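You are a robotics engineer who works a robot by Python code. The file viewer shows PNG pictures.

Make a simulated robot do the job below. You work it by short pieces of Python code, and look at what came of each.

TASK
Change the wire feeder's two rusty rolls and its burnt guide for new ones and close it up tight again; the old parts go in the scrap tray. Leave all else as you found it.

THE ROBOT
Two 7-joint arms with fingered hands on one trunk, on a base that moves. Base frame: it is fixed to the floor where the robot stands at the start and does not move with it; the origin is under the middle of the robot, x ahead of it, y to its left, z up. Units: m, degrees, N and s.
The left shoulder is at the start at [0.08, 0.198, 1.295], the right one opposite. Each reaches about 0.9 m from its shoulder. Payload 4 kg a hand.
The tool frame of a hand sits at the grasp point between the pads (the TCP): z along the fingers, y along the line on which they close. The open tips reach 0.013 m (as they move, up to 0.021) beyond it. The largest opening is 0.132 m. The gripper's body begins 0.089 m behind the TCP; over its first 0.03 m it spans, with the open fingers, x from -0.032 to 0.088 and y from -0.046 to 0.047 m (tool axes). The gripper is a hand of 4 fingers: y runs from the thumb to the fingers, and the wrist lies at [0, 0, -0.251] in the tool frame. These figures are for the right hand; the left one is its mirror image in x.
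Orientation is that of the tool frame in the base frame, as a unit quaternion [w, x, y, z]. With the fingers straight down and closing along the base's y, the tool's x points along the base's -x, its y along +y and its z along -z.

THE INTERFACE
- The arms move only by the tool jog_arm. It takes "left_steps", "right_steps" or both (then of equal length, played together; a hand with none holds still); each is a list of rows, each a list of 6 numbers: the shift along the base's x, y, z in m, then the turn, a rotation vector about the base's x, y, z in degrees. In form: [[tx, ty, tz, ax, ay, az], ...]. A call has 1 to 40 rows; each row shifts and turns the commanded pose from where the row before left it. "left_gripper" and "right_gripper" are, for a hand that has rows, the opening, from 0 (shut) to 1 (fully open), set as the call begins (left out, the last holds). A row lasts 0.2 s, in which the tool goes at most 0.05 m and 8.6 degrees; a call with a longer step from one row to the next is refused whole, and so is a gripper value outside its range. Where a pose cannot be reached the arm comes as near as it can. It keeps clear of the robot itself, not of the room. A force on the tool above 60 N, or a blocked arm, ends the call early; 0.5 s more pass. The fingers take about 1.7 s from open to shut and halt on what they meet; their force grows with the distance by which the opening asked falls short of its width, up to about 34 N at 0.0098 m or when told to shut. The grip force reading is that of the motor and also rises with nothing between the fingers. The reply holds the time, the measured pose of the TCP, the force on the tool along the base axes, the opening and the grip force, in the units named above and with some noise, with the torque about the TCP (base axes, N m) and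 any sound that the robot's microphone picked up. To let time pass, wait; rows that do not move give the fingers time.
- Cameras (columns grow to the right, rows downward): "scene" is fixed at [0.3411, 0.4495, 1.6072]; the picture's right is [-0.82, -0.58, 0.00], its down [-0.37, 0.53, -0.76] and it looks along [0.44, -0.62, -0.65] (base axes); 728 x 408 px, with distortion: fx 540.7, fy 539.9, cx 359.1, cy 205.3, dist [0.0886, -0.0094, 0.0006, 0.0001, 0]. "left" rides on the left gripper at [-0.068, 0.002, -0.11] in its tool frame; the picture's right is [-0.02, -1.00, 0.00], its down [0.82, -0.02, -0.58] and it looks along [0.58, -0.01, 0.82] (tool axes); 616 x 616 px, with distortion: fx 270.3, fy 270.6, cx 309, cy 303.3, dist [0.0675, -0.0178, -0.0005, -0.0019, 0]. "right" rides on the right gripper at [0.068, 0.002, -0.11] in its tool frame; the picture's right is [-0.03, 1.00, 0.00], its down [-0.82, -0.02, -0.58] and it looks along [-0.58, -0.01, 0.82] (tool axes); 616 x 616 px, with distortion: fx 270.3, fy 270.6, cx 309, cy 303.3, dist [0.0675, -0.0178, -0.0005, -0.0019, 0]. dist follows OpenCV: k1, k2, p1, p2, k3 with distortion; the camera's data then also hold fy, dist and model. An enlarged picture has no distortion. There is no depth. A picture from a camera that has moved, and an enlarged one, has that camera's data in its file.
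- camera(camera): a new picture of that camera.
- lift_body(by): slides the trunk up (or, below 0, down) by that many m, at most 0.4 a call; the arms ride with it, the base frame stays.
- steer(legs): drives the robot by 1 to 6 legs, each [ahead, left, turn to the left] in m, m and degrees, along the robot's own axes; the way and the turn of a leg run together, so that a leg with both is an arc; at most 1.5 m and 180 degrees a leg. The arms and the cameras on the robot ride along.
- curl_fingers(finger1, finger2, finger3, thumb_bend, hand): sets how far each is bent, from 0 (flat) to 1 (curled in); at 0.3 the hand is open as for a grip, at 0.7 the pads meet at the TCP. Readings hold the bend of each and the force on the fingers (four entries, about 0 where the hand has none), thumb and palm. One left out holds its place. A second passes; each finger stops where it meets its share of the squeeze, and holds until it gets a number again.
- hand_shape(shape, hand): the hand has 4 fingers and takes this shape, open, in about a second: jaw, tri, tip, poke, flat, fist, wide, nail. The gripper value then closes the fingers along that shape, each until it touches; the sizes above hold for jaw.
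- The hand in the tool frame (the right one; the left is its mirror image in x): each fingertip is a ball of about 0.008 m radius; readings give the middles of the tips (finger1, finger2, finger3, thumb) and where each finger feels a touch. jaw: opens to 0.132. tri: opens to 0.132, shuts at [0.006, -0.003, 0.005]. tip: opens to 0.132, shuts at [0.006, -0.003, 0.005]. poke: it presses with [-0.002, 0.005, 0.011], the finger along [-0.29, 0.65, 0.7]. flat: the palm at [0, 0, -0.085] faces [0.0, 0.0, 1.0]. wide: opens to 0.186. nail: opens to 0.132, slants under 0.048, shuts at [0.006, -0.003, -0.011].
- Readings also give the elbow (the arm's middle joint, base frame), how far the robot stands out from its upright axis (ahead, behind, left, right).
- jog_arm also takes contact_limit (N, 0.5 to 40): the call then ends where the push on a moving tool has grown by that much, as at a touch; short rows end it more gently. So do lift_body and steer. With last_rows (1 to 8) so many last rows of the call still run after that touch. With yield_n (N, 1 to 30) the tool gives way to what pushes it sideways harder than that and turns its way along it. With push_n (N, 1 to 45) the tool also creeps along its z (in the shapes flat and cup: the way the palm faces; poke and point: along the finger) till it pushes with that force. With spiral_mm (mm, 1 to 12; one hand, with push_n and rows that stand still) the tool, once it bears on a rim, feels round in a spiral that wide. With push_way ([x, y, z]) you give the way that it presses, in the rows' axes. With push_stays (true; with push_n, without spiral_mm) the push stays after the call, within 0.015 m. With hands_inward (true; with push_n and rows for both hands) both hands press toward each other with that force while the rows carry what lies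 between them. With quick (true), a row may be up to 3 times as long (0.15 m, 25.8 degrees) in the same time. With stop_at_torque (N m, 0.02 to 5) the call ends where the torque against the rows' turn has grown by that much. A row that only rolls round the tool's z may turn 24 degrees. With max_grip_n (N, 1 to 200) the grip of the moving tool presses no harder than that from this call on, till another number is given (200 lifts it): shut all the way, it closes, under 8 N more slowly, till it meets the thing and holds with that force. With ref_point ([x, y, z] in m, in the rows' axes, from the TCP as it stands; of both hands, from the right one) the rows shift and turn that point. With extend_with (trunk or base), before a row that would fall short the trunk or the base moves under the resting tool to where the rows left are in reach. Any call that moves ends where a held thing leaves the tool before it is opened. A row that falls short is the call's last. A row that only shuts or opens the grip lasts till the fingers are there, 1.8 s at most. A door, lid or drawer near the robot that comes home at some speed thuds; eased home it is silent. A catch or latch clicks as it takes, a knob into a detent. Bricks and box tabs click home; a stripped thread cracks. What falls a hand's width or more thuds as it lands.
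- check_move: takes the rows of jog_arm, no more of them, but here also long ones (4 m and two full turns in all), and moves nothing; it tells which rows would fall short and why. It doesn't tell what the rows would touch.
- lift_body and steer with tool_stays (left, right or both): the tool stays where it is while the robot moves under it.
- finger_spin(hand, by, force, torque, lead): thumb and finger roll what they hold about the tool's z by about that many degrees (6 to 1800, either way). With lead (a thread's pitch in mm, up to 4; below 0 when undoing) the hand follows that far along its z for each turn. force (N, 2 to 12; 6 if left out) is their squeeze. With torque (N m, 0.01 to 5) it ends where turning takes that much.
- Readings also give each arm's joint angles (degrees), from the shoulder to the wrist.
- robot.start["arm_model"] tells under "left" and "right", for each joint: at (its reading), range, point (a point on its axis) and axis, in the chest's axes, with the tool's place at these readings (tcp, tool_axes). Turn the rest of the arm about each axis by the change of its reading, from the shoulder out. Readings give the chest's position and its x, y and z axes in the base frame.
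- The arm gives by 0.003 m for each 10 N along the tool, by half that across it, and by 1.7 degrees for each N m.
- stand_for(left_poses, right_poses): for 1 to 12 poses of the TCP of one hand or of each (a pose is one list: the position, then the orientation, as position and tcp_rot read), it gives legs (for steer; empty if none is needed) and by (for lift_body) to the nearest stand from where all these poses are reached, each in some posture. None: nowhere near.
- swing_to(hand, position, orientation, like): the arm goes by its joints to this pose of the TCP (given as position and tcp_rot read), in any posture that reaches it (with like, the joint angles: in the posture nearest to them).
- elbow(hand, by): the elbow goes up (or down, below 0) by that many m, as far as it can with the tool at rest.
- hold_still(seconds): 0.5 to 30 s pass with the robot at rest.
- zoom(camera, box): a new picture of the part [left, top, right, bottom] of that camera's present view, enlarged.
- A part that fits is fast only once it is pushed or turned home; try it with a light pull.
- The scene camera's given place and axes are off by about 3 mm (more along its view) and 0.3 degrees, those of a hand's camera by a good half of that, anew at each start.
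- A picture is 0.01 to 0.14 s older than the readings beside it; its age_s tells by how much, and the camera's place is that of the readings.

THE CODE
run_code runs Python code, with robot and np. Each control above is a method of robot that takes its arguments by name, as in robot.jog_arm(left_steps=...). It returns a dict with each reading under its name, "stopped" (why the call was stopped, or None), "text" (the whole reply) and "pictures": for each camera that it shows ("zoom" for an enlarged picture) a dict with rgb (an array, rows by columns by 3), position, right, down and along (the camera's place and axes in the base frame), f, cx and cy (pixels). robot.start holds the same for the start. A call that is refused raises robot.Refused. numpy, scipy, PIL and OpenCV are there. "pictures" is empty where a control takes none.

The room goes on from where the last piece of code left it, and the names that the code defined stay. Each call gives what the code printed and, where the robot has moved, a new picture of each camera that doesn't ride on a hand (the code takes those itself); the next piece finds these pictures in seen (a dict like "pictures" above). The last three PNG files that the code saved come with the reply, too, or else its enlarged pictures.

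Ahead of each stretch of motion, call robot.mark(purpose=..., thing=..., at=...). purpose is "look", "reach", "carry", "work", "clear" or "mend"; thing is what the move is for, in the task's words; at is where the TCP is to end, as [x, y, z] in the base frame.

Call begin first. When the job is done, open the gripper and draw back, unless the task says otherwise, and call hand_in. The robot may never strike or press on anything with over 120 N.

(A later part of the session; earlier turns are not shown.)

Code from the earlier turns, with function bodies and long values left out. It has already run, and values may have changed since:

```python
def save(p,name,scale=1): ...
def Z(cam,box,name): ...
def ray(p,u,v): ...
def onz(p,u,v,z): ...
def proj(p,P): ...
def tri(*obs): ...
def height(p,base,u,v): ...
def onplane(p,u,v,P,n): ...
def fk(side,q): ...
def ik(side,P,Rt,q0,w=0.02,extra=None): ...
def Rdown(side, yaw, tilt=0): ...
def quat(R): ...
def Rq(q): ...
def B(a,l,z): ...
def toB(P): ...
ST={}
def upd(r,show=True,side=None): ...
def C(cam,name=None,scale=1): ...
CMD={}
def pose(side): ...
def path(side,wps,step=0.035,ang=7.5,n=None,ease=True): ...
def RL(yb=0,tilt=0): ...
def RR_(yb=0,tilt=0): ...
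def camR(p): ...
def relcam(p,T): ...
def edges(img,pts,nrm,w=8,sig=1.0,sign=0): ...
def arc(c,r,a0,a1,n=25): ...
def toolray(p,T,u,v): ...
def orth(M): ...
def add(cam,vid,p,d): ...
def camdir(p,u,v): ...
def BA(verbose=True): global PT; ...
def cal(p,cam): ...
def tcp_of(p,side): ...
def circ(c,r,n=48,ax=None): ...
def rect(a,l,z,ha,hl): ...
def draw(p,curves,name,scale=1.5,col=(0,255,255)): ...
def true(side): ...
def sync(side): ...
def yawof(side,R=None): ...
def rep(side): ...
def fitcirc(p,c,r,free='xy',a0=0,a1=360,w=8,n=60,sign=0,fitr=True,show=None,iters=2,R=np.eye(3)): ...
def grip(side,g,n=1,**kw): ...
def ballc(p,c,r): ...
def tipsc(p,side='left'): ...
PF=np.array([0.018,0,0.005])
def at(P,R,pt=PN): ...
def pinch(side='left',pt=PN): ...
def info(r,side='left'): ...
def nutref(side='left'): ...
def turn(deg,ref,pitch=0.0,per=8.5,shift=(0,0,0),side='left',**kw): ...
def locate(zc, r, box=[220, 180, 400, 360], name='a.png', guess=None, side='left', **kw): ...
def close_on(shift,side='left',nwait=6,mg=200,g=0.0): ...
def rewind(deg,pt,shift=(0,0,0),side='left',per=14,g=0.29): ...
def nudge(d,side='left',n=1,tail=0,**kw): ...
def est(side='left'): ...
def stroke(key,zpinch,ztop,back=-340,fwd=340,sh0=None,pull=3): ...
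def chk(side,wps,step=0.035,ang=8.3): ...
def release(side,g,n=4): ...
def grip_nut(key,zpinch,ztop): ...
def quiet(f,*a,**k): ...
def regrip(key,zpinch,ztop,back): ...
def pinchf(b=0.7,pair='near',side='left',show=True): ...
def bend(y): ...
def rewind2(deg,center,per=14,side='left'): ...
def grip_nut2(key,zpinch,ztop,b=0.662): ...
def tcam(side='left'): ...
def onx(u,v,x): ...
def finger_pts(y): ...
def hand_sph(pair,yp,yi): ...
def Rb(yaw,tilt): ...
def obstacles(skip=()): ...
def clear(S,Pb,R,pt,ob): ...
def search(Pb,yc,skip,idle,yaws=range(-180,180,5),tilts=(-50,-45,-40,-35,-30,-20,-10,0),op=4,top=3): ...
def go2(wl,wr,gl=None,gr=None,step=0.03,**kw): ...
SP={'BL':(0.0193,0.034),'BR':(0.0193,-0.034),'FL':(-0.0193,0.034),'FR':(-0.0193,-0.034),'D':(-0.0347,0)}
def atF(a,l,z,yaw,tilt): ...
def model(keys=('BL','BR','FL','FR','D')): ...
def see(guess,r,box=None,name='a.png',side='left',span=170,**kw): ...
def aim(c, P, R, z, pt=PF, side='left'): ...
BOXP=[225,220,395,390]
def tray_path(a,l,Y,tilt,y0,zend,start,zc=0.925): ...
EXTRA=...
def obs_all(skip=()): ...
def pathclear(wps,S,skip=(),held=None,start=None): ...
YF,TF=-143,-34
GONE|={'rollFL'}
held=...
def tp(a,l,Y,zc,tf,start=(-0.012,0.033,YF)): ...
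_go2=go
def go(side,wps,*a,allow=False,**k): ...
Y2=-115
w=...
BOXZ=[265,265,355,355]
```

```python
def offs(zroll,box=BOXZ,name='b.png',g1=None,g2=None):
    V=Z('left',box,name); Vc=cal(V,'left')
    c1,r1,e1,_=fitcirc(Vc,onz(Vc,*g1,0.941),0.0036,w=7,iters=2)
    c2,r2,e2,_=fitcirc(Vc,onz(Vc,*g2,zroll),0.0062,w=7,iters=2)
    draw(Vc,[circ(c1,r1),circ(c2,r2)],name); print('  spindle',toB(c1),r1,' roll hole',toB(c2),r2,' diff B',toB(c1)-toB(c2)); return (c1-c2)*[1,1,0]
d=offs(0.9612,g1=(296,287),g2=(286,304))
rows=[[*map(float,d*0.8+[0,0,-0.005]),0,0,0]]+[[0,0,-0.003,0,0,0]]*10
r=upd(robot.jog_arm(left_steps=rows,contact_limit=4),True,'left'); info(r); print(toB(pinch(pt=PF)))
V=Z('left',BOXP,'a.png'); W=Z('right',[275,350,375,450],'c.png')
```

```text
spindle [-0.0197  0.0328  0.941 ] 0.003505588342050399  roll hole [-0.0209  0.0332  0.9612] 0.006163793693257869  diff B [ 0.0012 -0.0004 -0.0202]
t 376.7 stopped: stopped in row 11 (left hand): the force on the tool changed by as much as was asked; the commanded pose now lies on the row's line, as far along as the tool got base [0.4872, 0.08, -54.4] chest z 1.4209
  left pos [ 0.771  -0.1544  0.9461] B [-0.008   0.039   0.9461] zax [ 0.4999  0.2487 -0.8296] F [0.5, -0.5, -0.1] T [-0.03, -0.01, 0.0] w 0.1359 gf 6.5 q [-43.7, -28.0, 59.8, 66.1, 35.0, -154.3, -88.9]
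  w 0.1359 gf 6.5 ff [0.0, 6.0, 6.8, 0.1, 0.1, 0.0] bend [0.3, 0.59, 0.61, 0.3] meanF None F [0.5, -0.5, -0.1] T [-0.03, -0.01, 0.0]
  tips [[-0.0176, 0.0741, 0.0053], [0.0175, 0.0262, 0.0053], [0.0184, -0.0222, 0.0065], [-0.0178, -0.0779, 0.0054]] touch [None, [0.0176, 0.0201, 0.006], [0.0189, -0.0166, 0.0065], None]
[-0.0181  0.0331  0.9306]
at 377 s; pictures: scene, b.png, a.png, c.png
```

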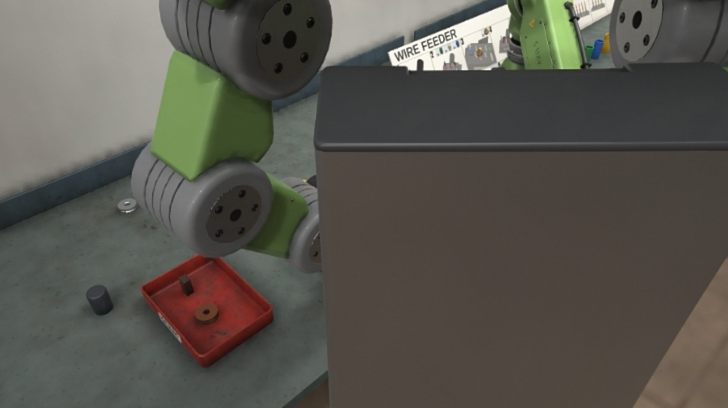

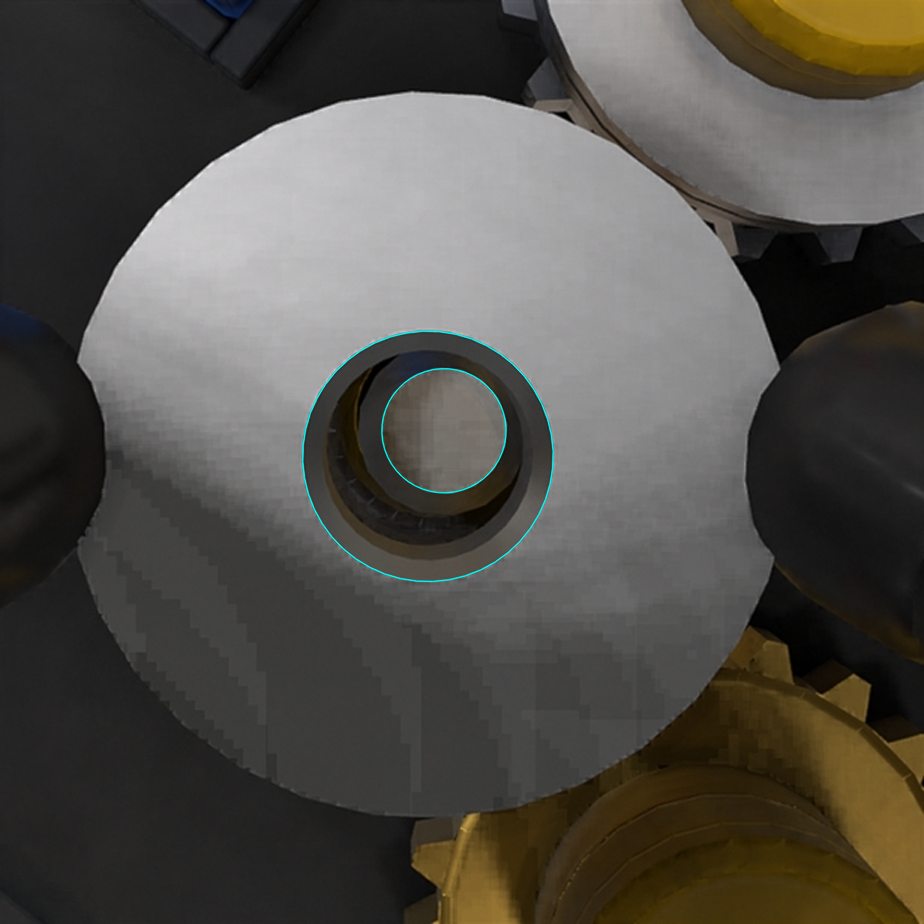

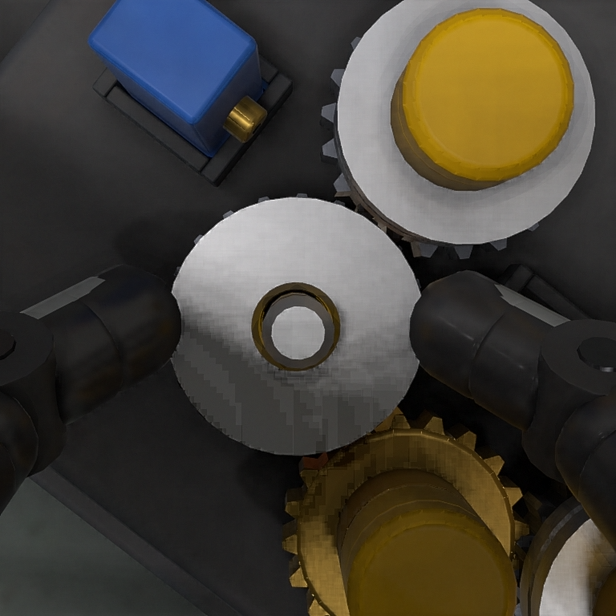

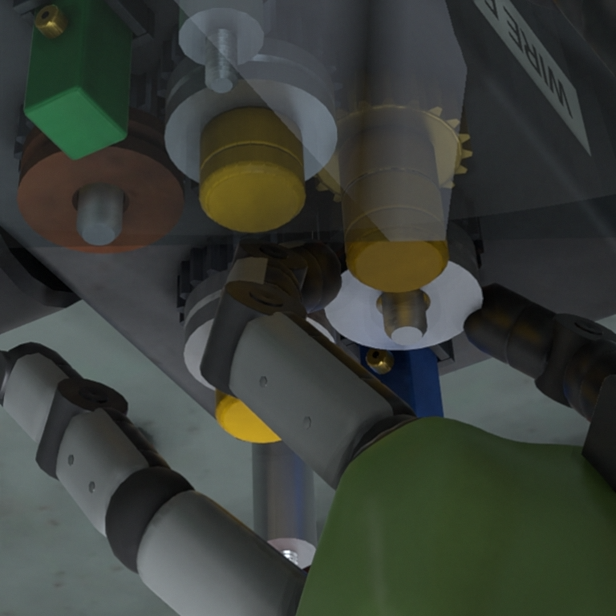

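```python
robot.mark(purpose='clear',thing='new roll',at=list(atF(*SP['FL'],0.96,YF,TF)[0]))
pinchf(0.568,'far',show=False); CMD['left']=est()
GONE-={'rollFL'}
Sg=np.vstack([hand_sph('far',29.5,29.5),hand_sph('far',25,15),hand_sph('far',23,5)])
for tl in (-25,-28,-31,-34):
    print(tl,[(y,round(clear(Sg,np.array([*SP['BR'],0.9285]),Rb(y,tl),PF,obs_all(('rollBR','gearBR')))[0]*1000,1)) for y in (-150,-155,-160,-165,-170)])
YB,TB=-158,-28
go('left',[atF(-0.0185,0.0335,0.96,YF,TF)],step=0.012)
robot.mark(purpose='reach',thing='back rusty roll',at=list(atF(*SP['BR'],0.9285,YB,TB)[0]))
w=[atF(-0.005,0.01,0.968,-148,-32),atF(0.015,-0.027,0.966,-156,-29),atF(*SP['BR'],0.956,YB,TB)]
print(pathclear(w,np.vstack([hand_sph('far',30,y) for y in (30,50,74)])))
go('left',w,step=0.015,grip=0.32); info(ST)
c,P,R,V=see(B(*SP['BR'],0.931),0.018,name='a.png',span=200); W=Z('right',[275,350,375,450],'c.png')
```

```text
-25 [(-150, np.float64(3.7)), (-155, np.float64(6.0)), (-160, np.float64(6.0)), (-165, np.float64(4.3)), (-170, np.float64(1.0))]
-28 [(-150, np.float64(2.5)), (-155, np.float64(4.9)), (-160, np.float64(6.0)), (-165, np.float64(3.0)), (-170, np.float64(0.0))]
-31 [(-150, np.float64(1.4)), (-155, np.float64(3.7)), (-160, np.float64(4.7)), (-165, np.float64(1.7)), (-170, np.float64(-1.0))]
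-34 [(-150, np.float64(0.3)), (-155, np.float64(2.4)), (-160, np.float64(3.5)), (-165, np.float64(0.3)), (-170, np.float64(-2.3))]
t 379.6 stopped: None base [0.4872, 0.08, -54.4] chest z 1.421
  left pos [ 0.768  -0.151   0.9741] B [-0.0116  0.0418  0.9741] zax [ 0.4995  0.2492 -0.8297] F [-0.3, 0.4, 0.2] T [0.0, -0.02, 0.03] w 0.1359 gf 0.1 q [-44.0, -32.4, 69.0, 63.5, 40.1, -160.7, -84.2]
  >> ["left joints allow a turn about the tool's z of: [90.0, -270.0]", 'stops so far: 2, the hardest at 65 N']
[(14.2, 'spFL'), (14.8, 'spBR'), (18.3, 'guideG')]
t 381.5 stopped: None base [0.4872, 0.08, -54.4] chest z 1.421
  left pos [ 0.7949 -0.2281  0.9702] B [ 0.0291 -0.029   0.9702] zax [ 0.4648  0.0901 -0.8808] F [0.4, -0.1, -0.4] T [0.02, -0.03, 0.02] w 0.0427 gf 0.0 q [-37.8, -15.8, 49.0, 73.5, 27.4, -144.0, -119.3]
  >> ["left joints allow a turn about the tool's z of: [50.0, -300.0]", 'stops so far: 2, the hardest at 65 N']
  w 0.0427 gf 0.0 ff [0.0, 0.1, 0.1, 0.0, 0.1, 0.1] bend [0.57, 0.57, 0.58, 0.57] meanF None F [0.4, -0.1, -0.4] T [0.02, -0.03, 0.02]
  tips [[-0.0182, 0.0281, 0.0047], [0.0178, 0.0291, 0.005], [0.0182, -0.0287, 0.0049], [-0.018, -0.0287, 0.0054]] touch None
  circle B [ 0.0197 -0.0351  0.931 ] r 0.0182 res 0.00004  minus far pinch (B axes) [ 0.0018 -0.0007 -0.0252]
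at 382 s; pictures: scene, a.png, c.png
```

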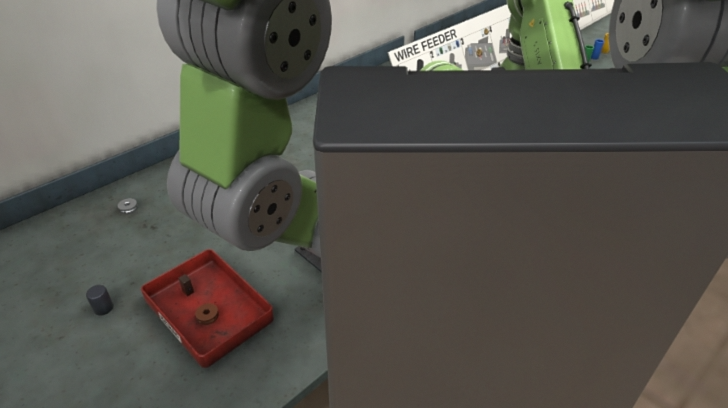

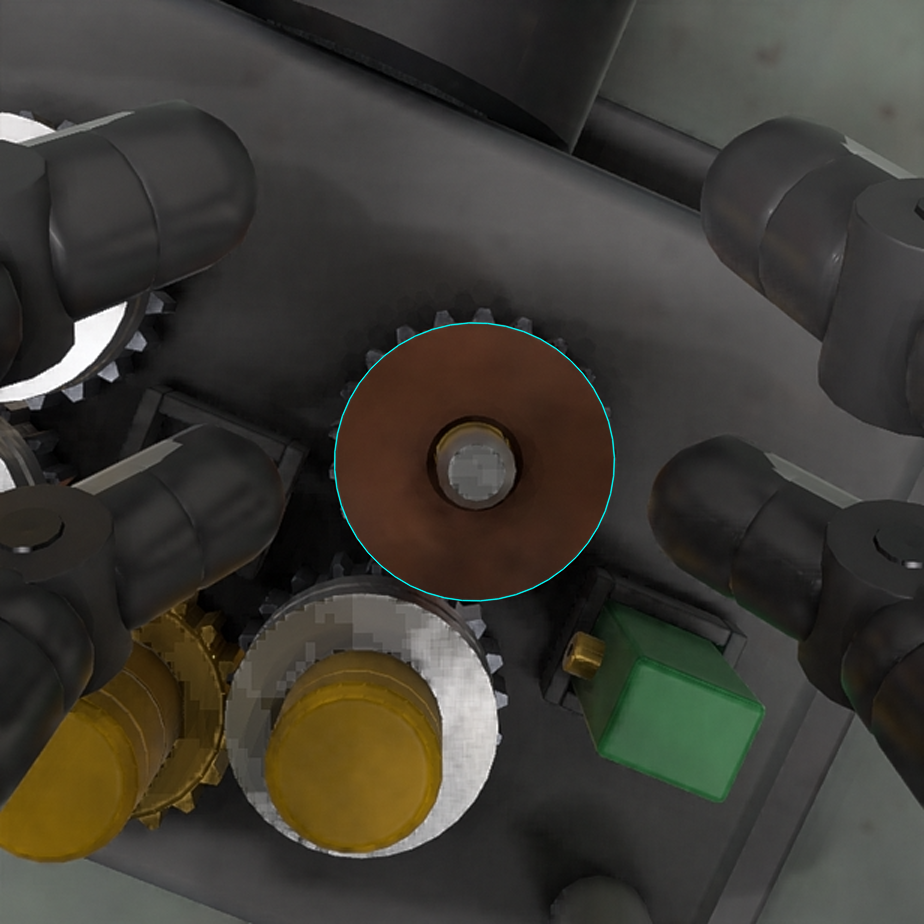

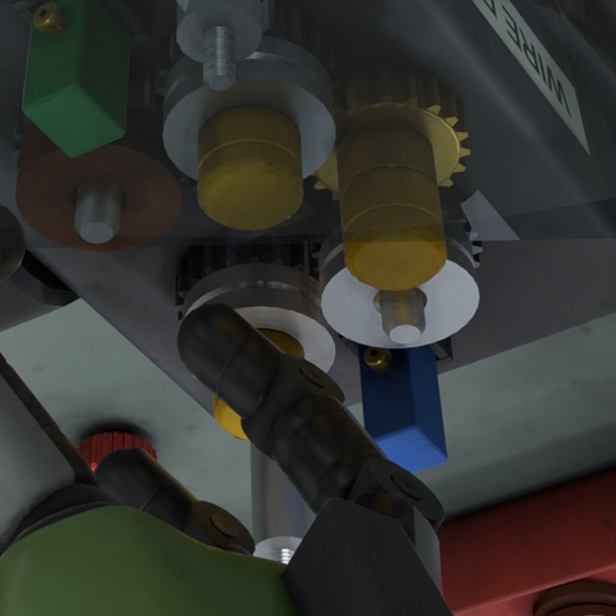

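```python
d=aim(c,P,R,0.9283)*[0.7,0.7,1]; print(d)
r=nudge(d,n=5,tail=1,contact_limit=4); info(r)
c,P,R,V=see(B(*SP['BR'],0.931),0.018,name='a.png',w=8)
dd=toB(c)-toB(P+R@PF)
assert np.hypot(*dd[:2])<0.0025 and not r['stopped']
r=close_on((0,0,0),nwait=10,mg=12)
Z('left',BOXP,'b.png')
assert min(r['left_finger forces'][1:3])>4
robot.mark(purpose='work',thing='back rusty roll',at=list(pose('left')[0]+[0,0,0.03]))
r=nudge((0,0,0.03),n=8,contact_limit=9); info(r); print(toB(pinch(pt=PF)))
ROLLREF3=Z('left',BOXP,'c.png')
```

```text
[ 0.0011 -0.0007 -0.0284]
t 383.0 stopped: None base [0.4872, 0.08, -54.4] chest z 1.421
  left pos [ 0.7976 -0.2289  0.9411] B [ 0.0319 -0.0293  0.9411] zax [ 0.4645  0.0925 -0.8807] F [0.4, 0.0, -0.6] T [-0.01, -0.01, -0.02] w 0.0433 gf 0.1 q [-37.5, -14.3, 44.4, 72.8, 23.1, -137.2, -122.6]
  >> ["left joints allow a turn about the tool's z of: [50.0, -300.0]", 'stops so far: 2, the hardest at 65 N']
  w 0.0433 gf 0.1 ff [0.1, 0.0, 0.0, 0.0, 0.1, 0.0] bend [0.57, 0.57, 0.58, 0.57] meanF None F [0.4, 0.0, -0.6] T [-0.01, -0.01, -0.02]
  tips [[-0.0182, 0.0281, 0.0047], [0.0178, 0.0291, 0.005], [0.0174, -0.0296, 0.0048], [-0.018, -0.0287, 0.0054]] touch None
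  circle B [ 0.0195 -0.0351  0.931 ] r 0.0181 res 0.00003  minus far pinch (B axes) [-0.     -0.0008  0.0027]
t 390.2 stopped: None base [0.4872, 0.08, -54.4] chest z 1.421
  left pos [ 0.7975 -0.2288  0.9412] B [ 0.0317 -0.0293  0.9412] zax [ 0.4648  0.0901 -0.8808] F [0.3, -0.5, -1.1] T [0.03, 0.02, 0.0] w 0.0084 gf 11.9 q [-37.5, -14.4, 44.4, 72.9, 23.0, -137.2, -122.6]
  w 0.0084 gf 11.9 ff [0.0, 10.0, 10.1, 0.0, 0.0, 0.0] bend [0.71, 0.61, 0.6, 0.7] meanF [0.04, 0.04, -0.5] F [0.3, -0.5, -1.1] T [0.03, 0.02, 0.0]
  tips [[-0.0177, 0.0063, 0.0054], [0.0179, 0.023, 0.0047], [0.0179, -0.0237, 0.0053], [-0.0177, -0.0035, 0.0061]] touch [None, [0.0185, 0.0182, 0.0053], [0.0192, -0.0185, 0.0052], None]
t 392.4 stopped: None base [0.4872, 0.08, -54.4] chest z 1.421
  left pos [ 0.799  -0.2264  0.9691] B [ 0.0328 -0.0266  0.9691] zax [ 0.4648  0.0901 -0.8808] F [0.8, -0.4, -0.8] T [0.02, 0.0, -0.02] w 0.0084 gf 12.0 q [-37.3, -16.2, 49.2, 73.7, 27.0, -143.3, -120.1]
  >> ["left joints allow a turn about the tool's z of: [60.0, -300.0]", 'stops so far: 2, the hardest at 65 N']
  w 0.0084 gf 12.0 ff [0.0, 10.4, 10.3, 0.0, 0.0, 0.0] bend [0.71, 0.61, 0.6, 0.7] meanF None F [0.8, -0.4, -0.8] T [0.02, 0.0, -0.02]
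  tips [[-0.0177, 0.0063, 0.0054], [0.0179, 0.023, 0.0047], [0.0179, -0.0237, 0.0053], [-0.0177, -0.0035, 0.0061]] touch [None, [0.0185, 0.0175, 0.0061], [0.0189, -0.0189, 0.0044], None]
[ 0.0205 -0.0325  0.956 ]
at 393 s; pictures: scene, a.png, b.png, c.png
```

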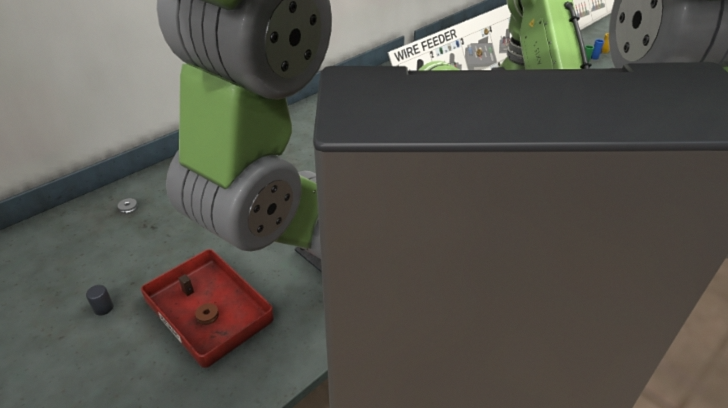

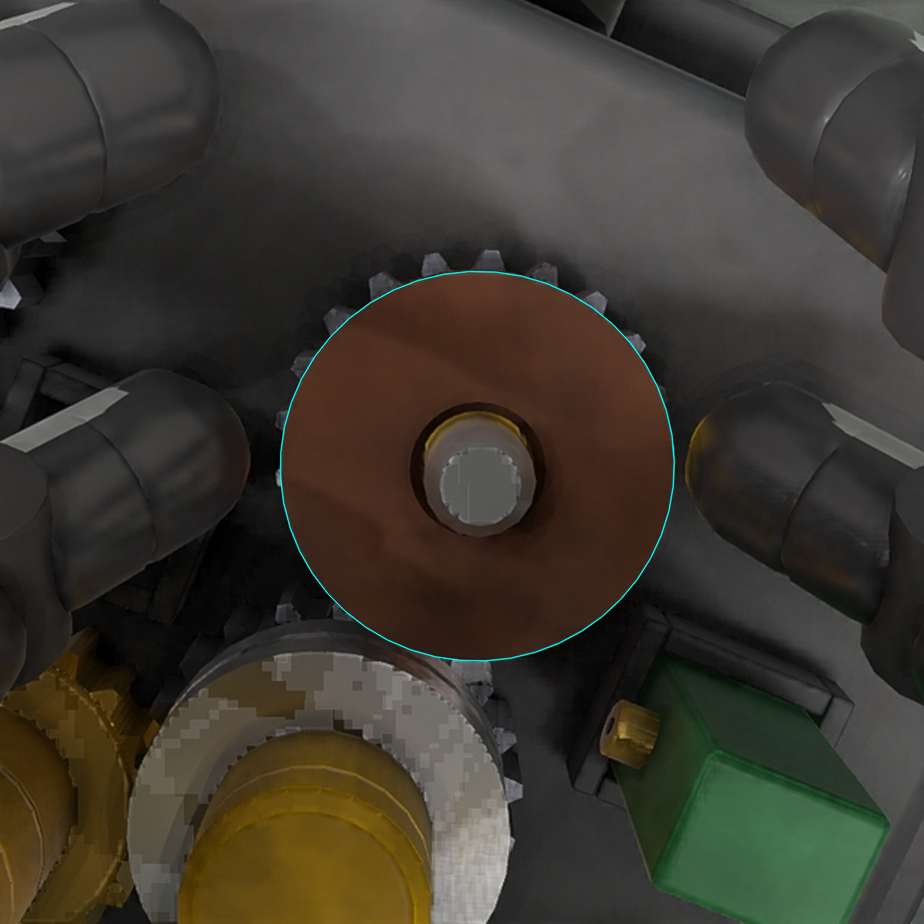

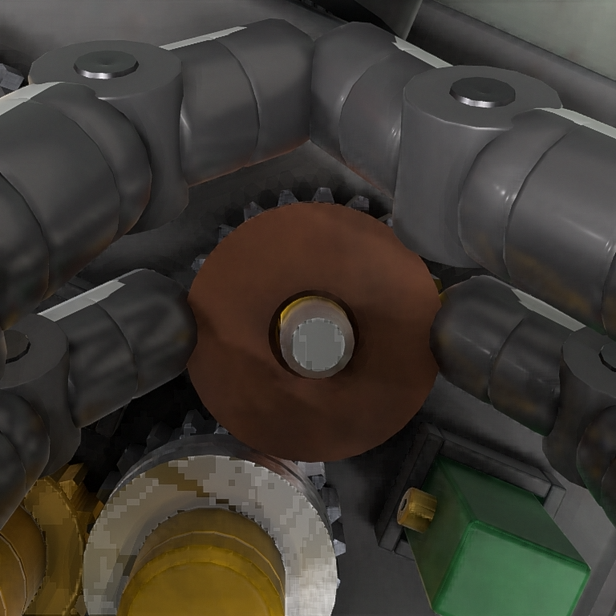

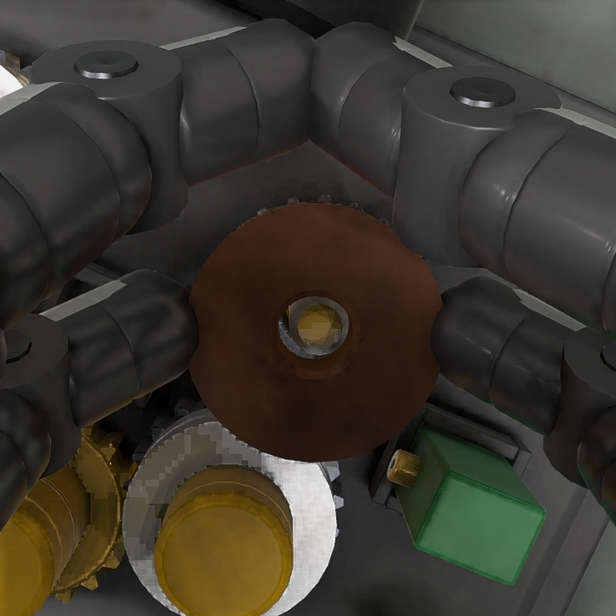

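```python
import inspect
print(CMD)
print(toB(pinch('left',PF)))
print(ST.keys() if isinstance(ST,dict) else ST)
```

```text
{'left': (array([ 0.7988, -0.2292,  0.9704]), array([[-0.8656, -0.1974,  0.4602],
       [-0.1743,  0.9803,  0.0927],
       [-0.4695,  0.    , -0.8829]])), 'right': (array([ 0.6092, -0.3825,  1.06  ]), array([[-0.6641, -0.7476,  0.    ],
       [-0.7476,  0.6641,  0.    ],
       [ 0.    ,  0.    , -1.    ]]))}
[ 0.0204 -0.0326  0.956 ]
dict_keys(['stopped', 'text', 'time', 'left_position', 'left_tcp_rot', 'left_ft_force', 'left_ft_torque', 'left_grip_width', 'left_finger_force', 'left_shape', 'left_bend', 'left_finger forces', 'left_fingertips', 'left_touch', 'left_joint angles', 'left_elbow', 'right_position', 'right_tcp_rot', 'right_ft_force', 'right_ft_torque', 'right_grip_width', 'right_finger_force', 'right_shape', 'right_bend', 'right_finger forces', 'right_fingertips', 'right_touch', 'right_joint angles', 'right_elbow', "left joints allow a turn about the tool's z of", 'trunk travel left (down, up)', 'robot x, y, heading', 'stands out', 'chest position', 'chest axes', 'stops so far', 'pictures'])
at 395 s; pictures: none, as the robot has not moved
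```

```python
p=cal(C('scene','s.png',2),'scene')
u=proj(p,B(0.08,0.32,0.86))[0]; print(u)
Z('scene',[int(u[0]-100),int(u[1]-70),int(u[0]+100),int(u[1]+70)],'a.png')
C('left','b.png',1.5)
CMD['left']=est()
W=tp(0.06,0.295,-90,0.911,-28,start=(0.0205,-0.0325,YB))
print(chk('left',W[:4],0.03))
print(ST['left_joint angles'],ST['left_elbow'],ST['left_grip_width'],ST['left_finger_force'])
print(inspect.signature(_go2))
print(EXTRA.keys(), GONE)
```

```text
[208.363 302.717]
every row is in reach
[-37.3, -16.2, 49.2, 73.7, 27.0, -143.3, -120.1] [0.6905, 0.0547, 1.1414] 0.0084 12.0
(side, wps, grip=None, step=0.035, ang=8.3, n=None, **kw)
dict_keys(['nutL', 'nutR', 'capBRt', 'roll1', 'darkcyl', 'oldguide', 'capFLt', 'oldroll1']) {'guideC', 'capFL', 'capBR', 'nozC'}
at 399 s; pictures: scene, s.png, a.png, b.png
```

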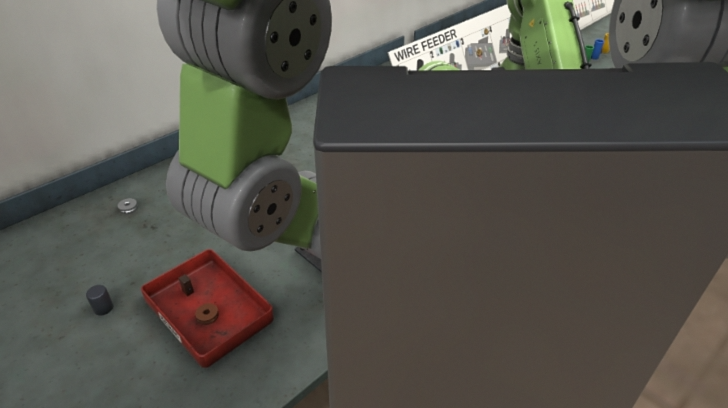

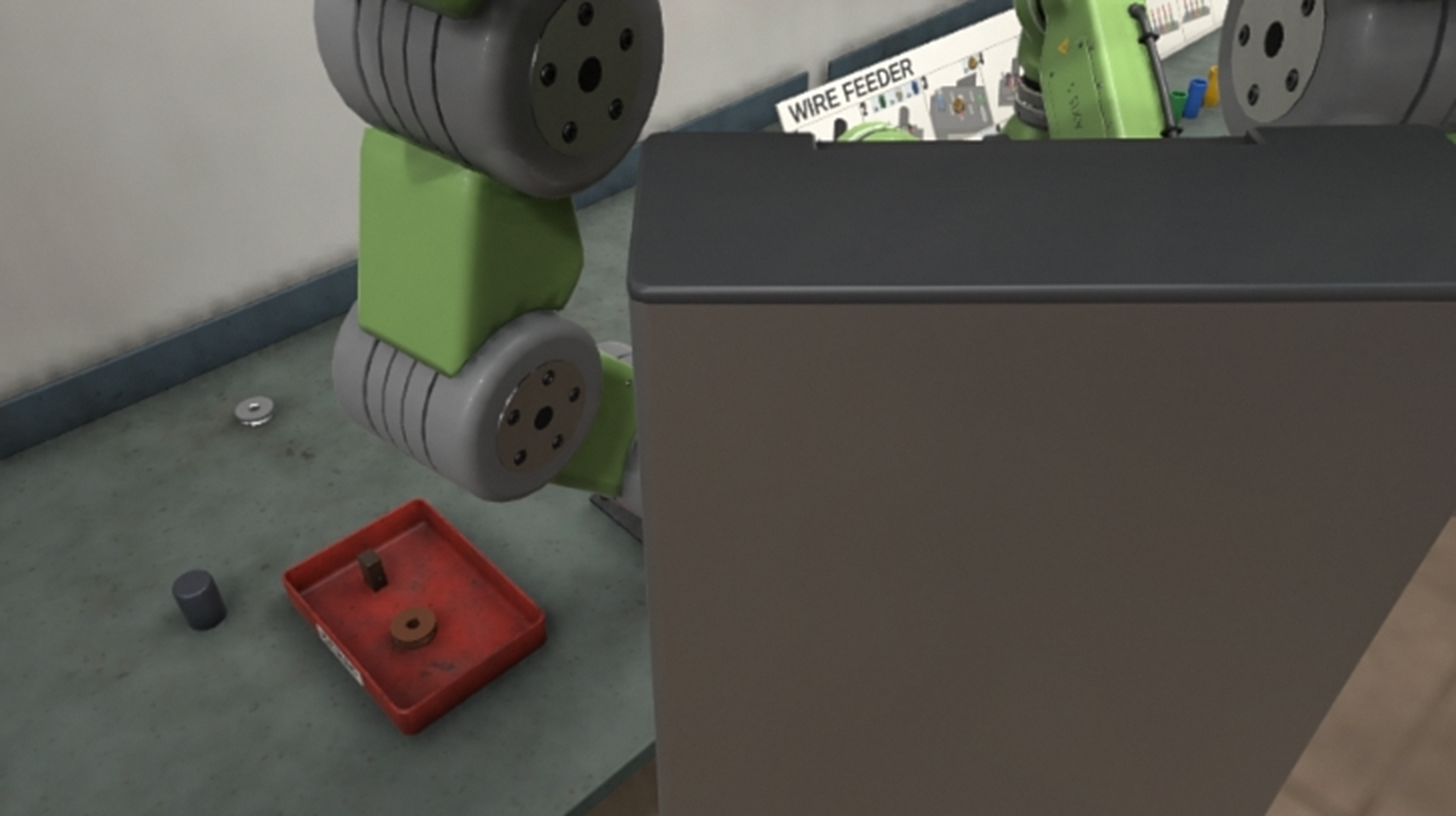

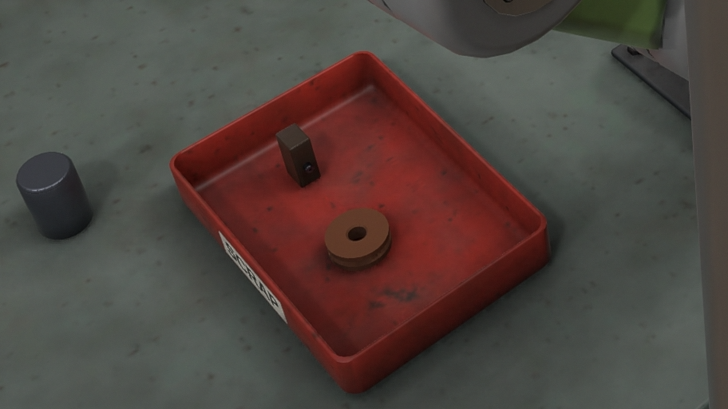

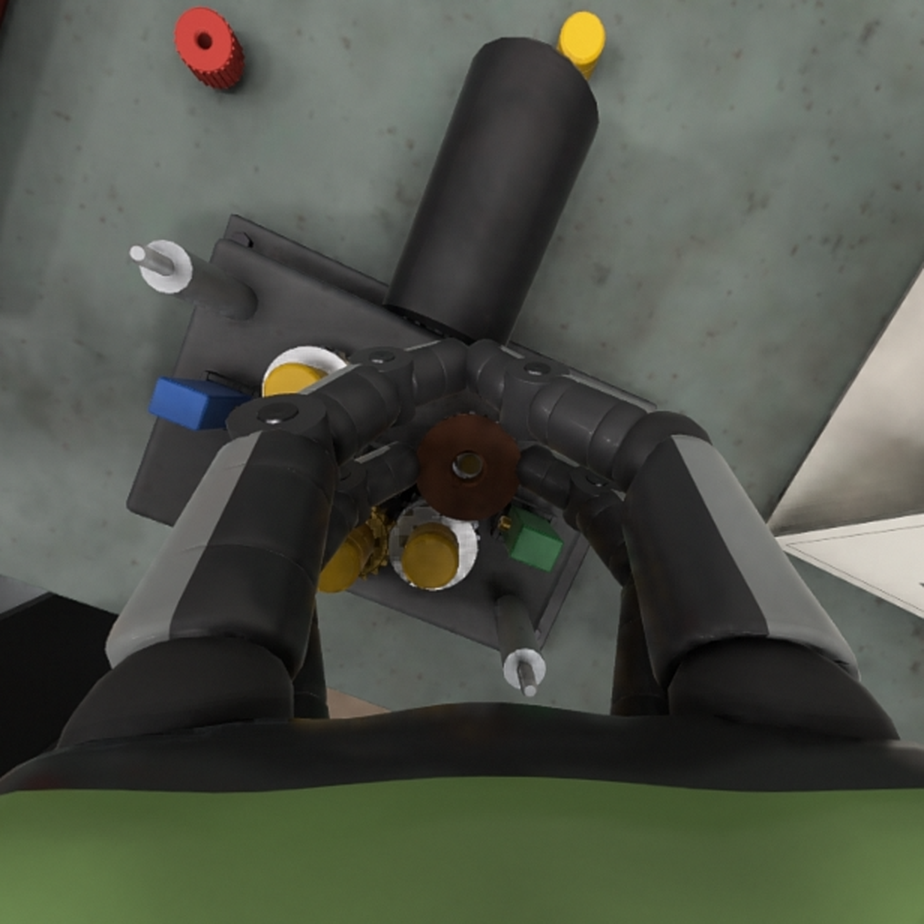

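```python
GONE|={'rollBR'}
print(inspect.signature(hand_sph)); print(held)
print(EXTRA)
for a,l in [(0.06,0.295),(0.08,0.29),(0.095,0.29),(0.09,0.295)]:
    W=tp(a,l,-90,0.911,-28,start=(0.0205,-0.0325,YB))
    W.append(atF(a,l,0.865,-90,-28))
    print(a,l,pathclear(W,hand_sph('far',0.026,0.008),held=held), pathclear(W[-1:],hand_sph('far',0.032,0.032),start=W[-1]))
    print(chk('left',W,0.03))
```

```text
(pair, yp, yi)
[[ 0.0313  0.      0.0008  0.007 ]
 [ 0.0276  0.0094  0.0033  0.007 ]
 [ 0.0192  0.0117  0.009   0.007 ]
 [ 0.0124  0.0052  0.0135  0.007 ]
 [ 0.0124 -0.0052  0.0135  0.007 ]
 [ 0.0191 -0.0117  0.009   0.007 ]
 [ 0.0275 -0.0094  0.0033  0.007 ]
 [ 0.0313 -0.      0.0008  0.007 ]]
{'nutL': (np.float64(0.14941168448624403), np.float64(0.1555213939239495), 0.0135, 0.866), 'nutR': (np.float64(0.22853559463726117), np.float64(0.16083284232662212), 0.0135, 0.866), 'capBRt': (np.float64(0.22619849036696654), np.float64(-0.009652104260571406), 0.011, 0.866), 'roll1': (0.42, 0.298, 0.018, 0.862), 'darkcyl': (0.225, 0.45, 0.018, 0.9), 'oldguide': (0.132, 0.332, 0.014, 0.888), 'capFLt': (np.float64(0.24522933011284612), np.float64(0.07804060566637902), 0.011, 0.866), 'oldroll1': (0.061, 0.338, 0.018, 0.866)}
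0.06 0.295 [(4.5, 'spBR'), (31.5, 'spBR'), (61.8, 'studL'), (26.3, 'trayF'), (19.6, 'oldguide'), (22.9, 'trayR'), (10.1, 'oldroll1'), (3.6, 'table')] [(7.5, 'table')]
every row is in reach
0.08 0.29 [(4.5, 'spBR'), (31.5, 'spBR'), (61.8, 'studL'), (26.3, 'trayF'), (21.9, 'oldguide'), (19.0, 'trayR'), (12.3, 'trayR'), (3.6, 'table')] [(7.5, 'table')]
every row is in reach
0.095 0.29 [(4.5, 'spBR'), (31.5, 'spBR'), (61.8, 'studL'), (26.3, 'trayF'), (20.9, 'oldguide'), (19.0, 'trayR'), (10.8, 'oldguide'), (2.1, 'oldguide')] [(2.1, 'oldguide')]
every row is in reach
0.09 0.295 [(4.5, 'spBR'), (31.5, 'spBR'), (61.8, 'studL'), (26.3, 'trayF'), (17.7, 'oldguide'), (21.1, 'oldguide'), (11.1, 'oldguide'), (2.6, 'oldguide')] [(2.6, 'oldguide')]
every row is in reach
at 403 s; pictures: scene
```

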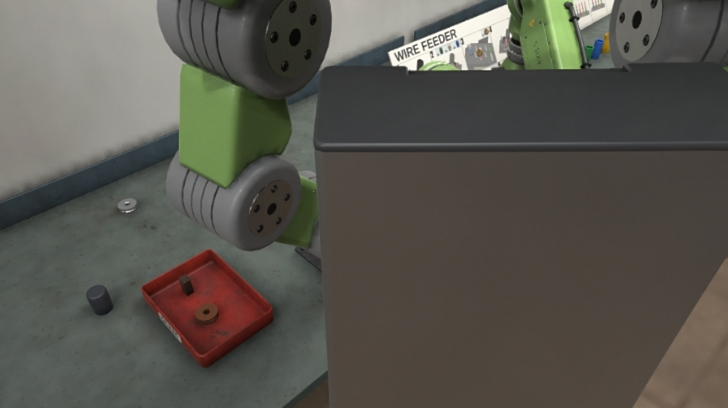

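```python
a_,l_=0.076,0.29
W=tp(a_,l_,-90,0.911,-28,start=(0.0205,-0.0325,YB))
robot.mark(purpose='carry',thing='rusty roll (second) to the scrap tray',at=list(map(float,atF(a_,l_,0.865,-90,-28)[0])))
r=go('left',W[:4],step=0.03)
print(ST['left_joint angles'],ST['left_elbow'],ST['left_grip_width'])
r=upd(robot.elbow(hand='left',by=-0.05),False); print(r['stopped'],ST['left_joint angles'],ST['left_elbow'])
r=go('left',W[4:],step=0.025)
print(ST['left_joint angles'],ST['left_elbow'],ST['left_grip_width'])
print(toB(pinch('left',PF)))
C('left','b.png',1.3)
Z('scene',[108,232,308,372],'a.png')
```

```text
t 406.6 stopped: None base [0.4872, 0.08, -54.4] chest z 1.4185
  left pos [1.02   0.0554 0.9297] B [0.1981 0.2911 0.9297] zax [ 0.0896  0.4601 -0.8833] F [-0.1, -0.3, -1.6] T [0.05, 0.03, 0.0] w 0.0084 gf 12.1 q [22.6, -21.3, 49.6, 72.5, 26.6, -140.4, -111.8]
  >> ["left joints allow a turn about the tool's z of: [60.0, -290.0]", 'stops so far: 2, the hardest at 65 N']
[22.6, -21.3, 49.6, 72.5, 26.6, -140.4, -111.8] [0.7331, 0.1022, 1.1309] 0.0084
None [22.5, -16.0, 40.6, 84.1, 38.8, -157.1, -102.1] [0.74, 0.0983, 1.0888]
t 410.5 stopped: None base [0.4872, 0.08, -54.4] chest z 1.393
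  left pos [0.9017 0.0891 0.8907] B [0.0756 0.3024 0.8907] zax [ 0.0908  0.4615 -0.8825] F [-0.2, -0.3, -1.5] T [0.03, -0.01, 0.01] w 0.0084 gf 12.0 q [14.3, -38.7, 39.9, 99.0, 33.3, -147.3, -98.4]
  >> ["left joints allow a turn about the tool's z of: [80.0, -20.0]", 'stops so far: 2, the hardest at 65 N']
[14.3, -38.7, 39.9, 99.0, 33.3, -147.3, -98.4] [0.645, 0.1732, 1.0958] 0.0084
[0.0747 0.29   0.8798]
at 412 s; pictures: scene, b.png, a.png
```

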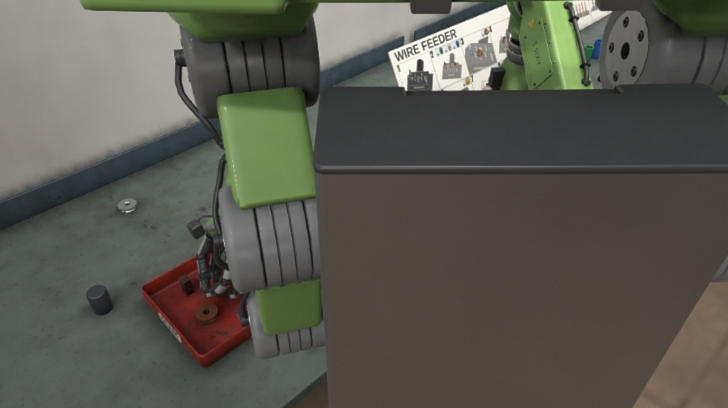

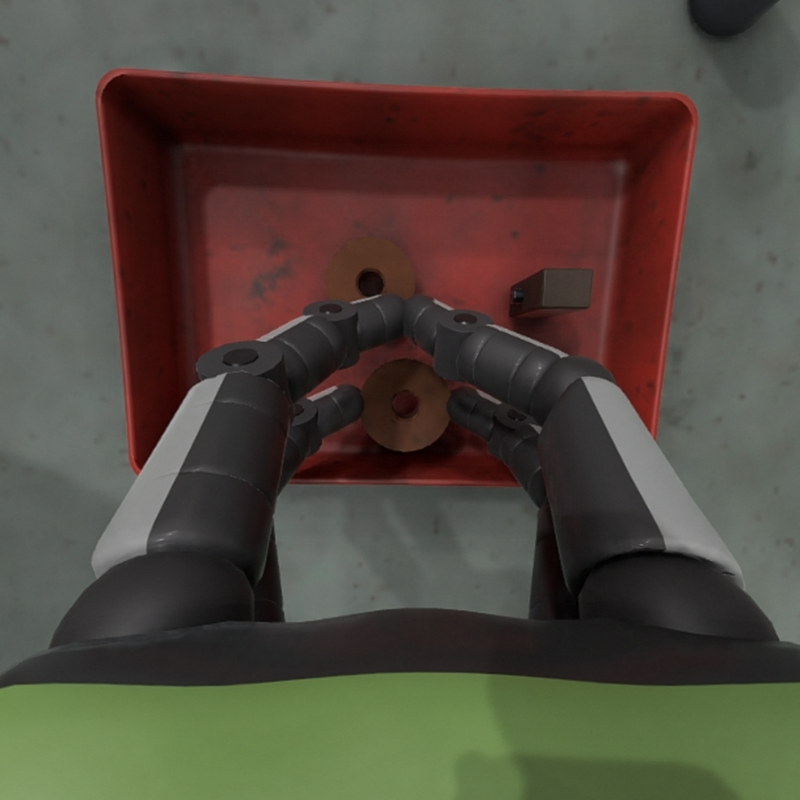

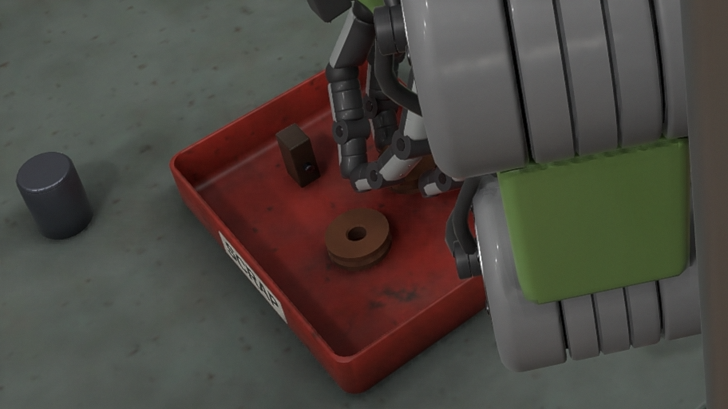

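```python
CMD['left']=est()
r=nudge([0,0,-0.018],n=6,contact_limit=3)
z=toB(pinch('left',PF)); print(z, r['stopped'], ST['left_ft_force'], ST['left_touch'])
C('left','b.png',1.3)
print(toB(true('right')[0]))
```

```text
t 415.6 stopped: stopped in row 6 (left hand): the force on the tool changed by as much as was asked; the commanded pose now lies on the row's line, as far along as the tool got base [0.4871, 0.08, -54.4] chest z 1.3926
  left pos [0.9025 0.0884 0.8779] B [0.0765 0.3019 0.8779] zax [ 0.0893  0.4605 -0.8832] F [-0.3, -0.1, 2.2] T [-0.01, 0.04, -0.02] w 0.0085 gf 11.6 q [14.5, -37.2, 37.2, 98.3, 30.6, -143.3, -100.8]
  >> ["left joints allow a turn about the tool's z of: [70.0, -50.0]", 'stops so far: 2, the hardest at 65 N', "stopped in row 6 (left hand): the force on the tool changed by as much as was asked; the commanded pose now lies on the row's line, as far along as the tool got"]
[0.0746 0.2891 0.8641] stopped in row 6 (left hand): the force on the tool changed by as much as was asked; the commanded pose now lies on the row's line, as far along as the tool got [-0.3, -0.1, 2.2] [None, [0.0188, 0.0181, 0.0063], [0.0191, -0.0183, 0.0044], None]
[-0.1273 -0.219   1.0626]
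at 417 s; pictures: scene, b.png
```

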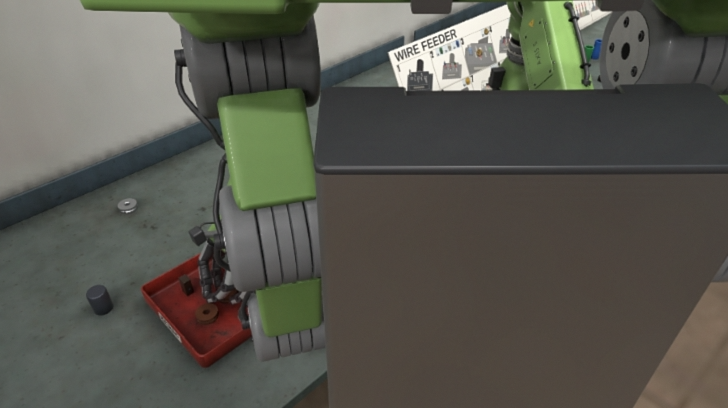

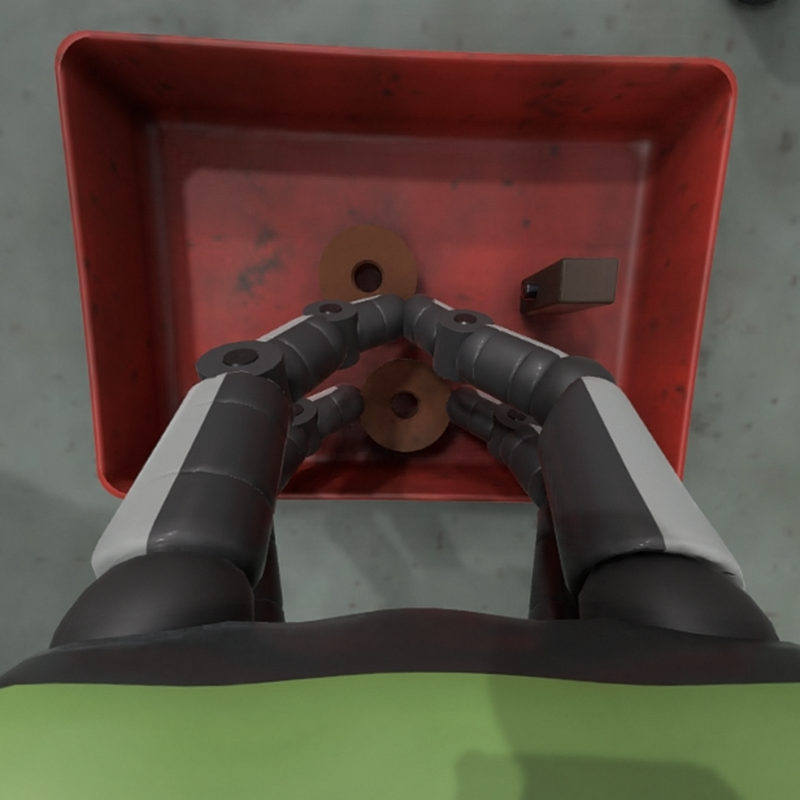

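```python
EXTRA['oldroll2']=(0.075,0.289,0.018,0.866)
W=[atF(0.075,0.289,0.895,-90,-28),atF(0.10,0.288,0.915,-90,-28),atF(0.2,0.288,0.92,-95,-28),atF(0.40,0.298,0.905,-112,-28),atF(0.42,0.298,0.885,-115,-28)]
print(pathclear(W,hand_sph('far',0.030,0.030),skip=('oldroll2',)))
print(chk('left',W,0.03))
```

```text
[(9.2, 'table'), (28.5, 'trayR'), (31.7, 'trayF'), (35.0, 'roll1'), (15.0, 'roll1')]
every row is in reach
at 419 s; pictures: scene
```

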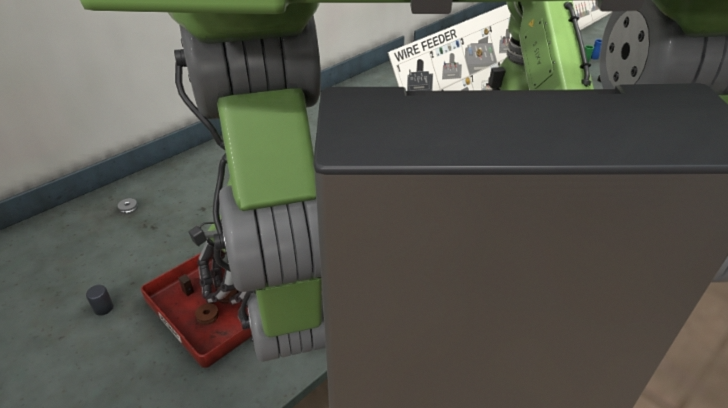

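```python
robot.mark(purpose='clear',thing='rusty roll (second) in the scrap tray',at=list(map(float,W[0][0])))
r=upd(robot.jog_arm(left_steps=[[0]*6]*3,left_gripper=0.33),False); print(r['stopped'],r['left_grip_width'],r['left_touch'])
CMD['left']=est()
robot.mark(purpose='reach',thing='second new roll',at=list(map(float,atF(0.42,0.298,0.860,-115,-28)[0])))
r=go('left',W,grip=0.33,step=0.03)
C('left','b.png',1.3)
c,P,R,V=see(B(0.42,0.298,0.862),0.018)
```

```text
None 0.0431 [None, [0.0231, 0.0308, 0.0148], None, None]
t 424.9 stopped: None base [0.4871, 0.08, -54.4] chest z 1.3999
  left pos [1.2479 0.0311 0.8977] B [0.4265 0.3092 0.8977] zax [ 0.2745  0.383  -0.882 ] F [-0.2, 0.4, 0.3] T [0.02, -0.01, 0.0] w 0.0431 gf 0.1 q [32.6, 25.9, 16.8, 48.8, 4.6, -102.2, -161.2]
  >> ["left joints allow a turn about the tool's z of: [10.0, -330.0]", 'stops so far: 2, the hardest at 65 N']
  circle B [0.4215 0.2988 0.862 ] r 0.0183 res 0.00056  minus far pinch (B axes) [ 0.0013  0.0013 -0.0221]
at 425 s; pictures: scene, b.png, a.png
```

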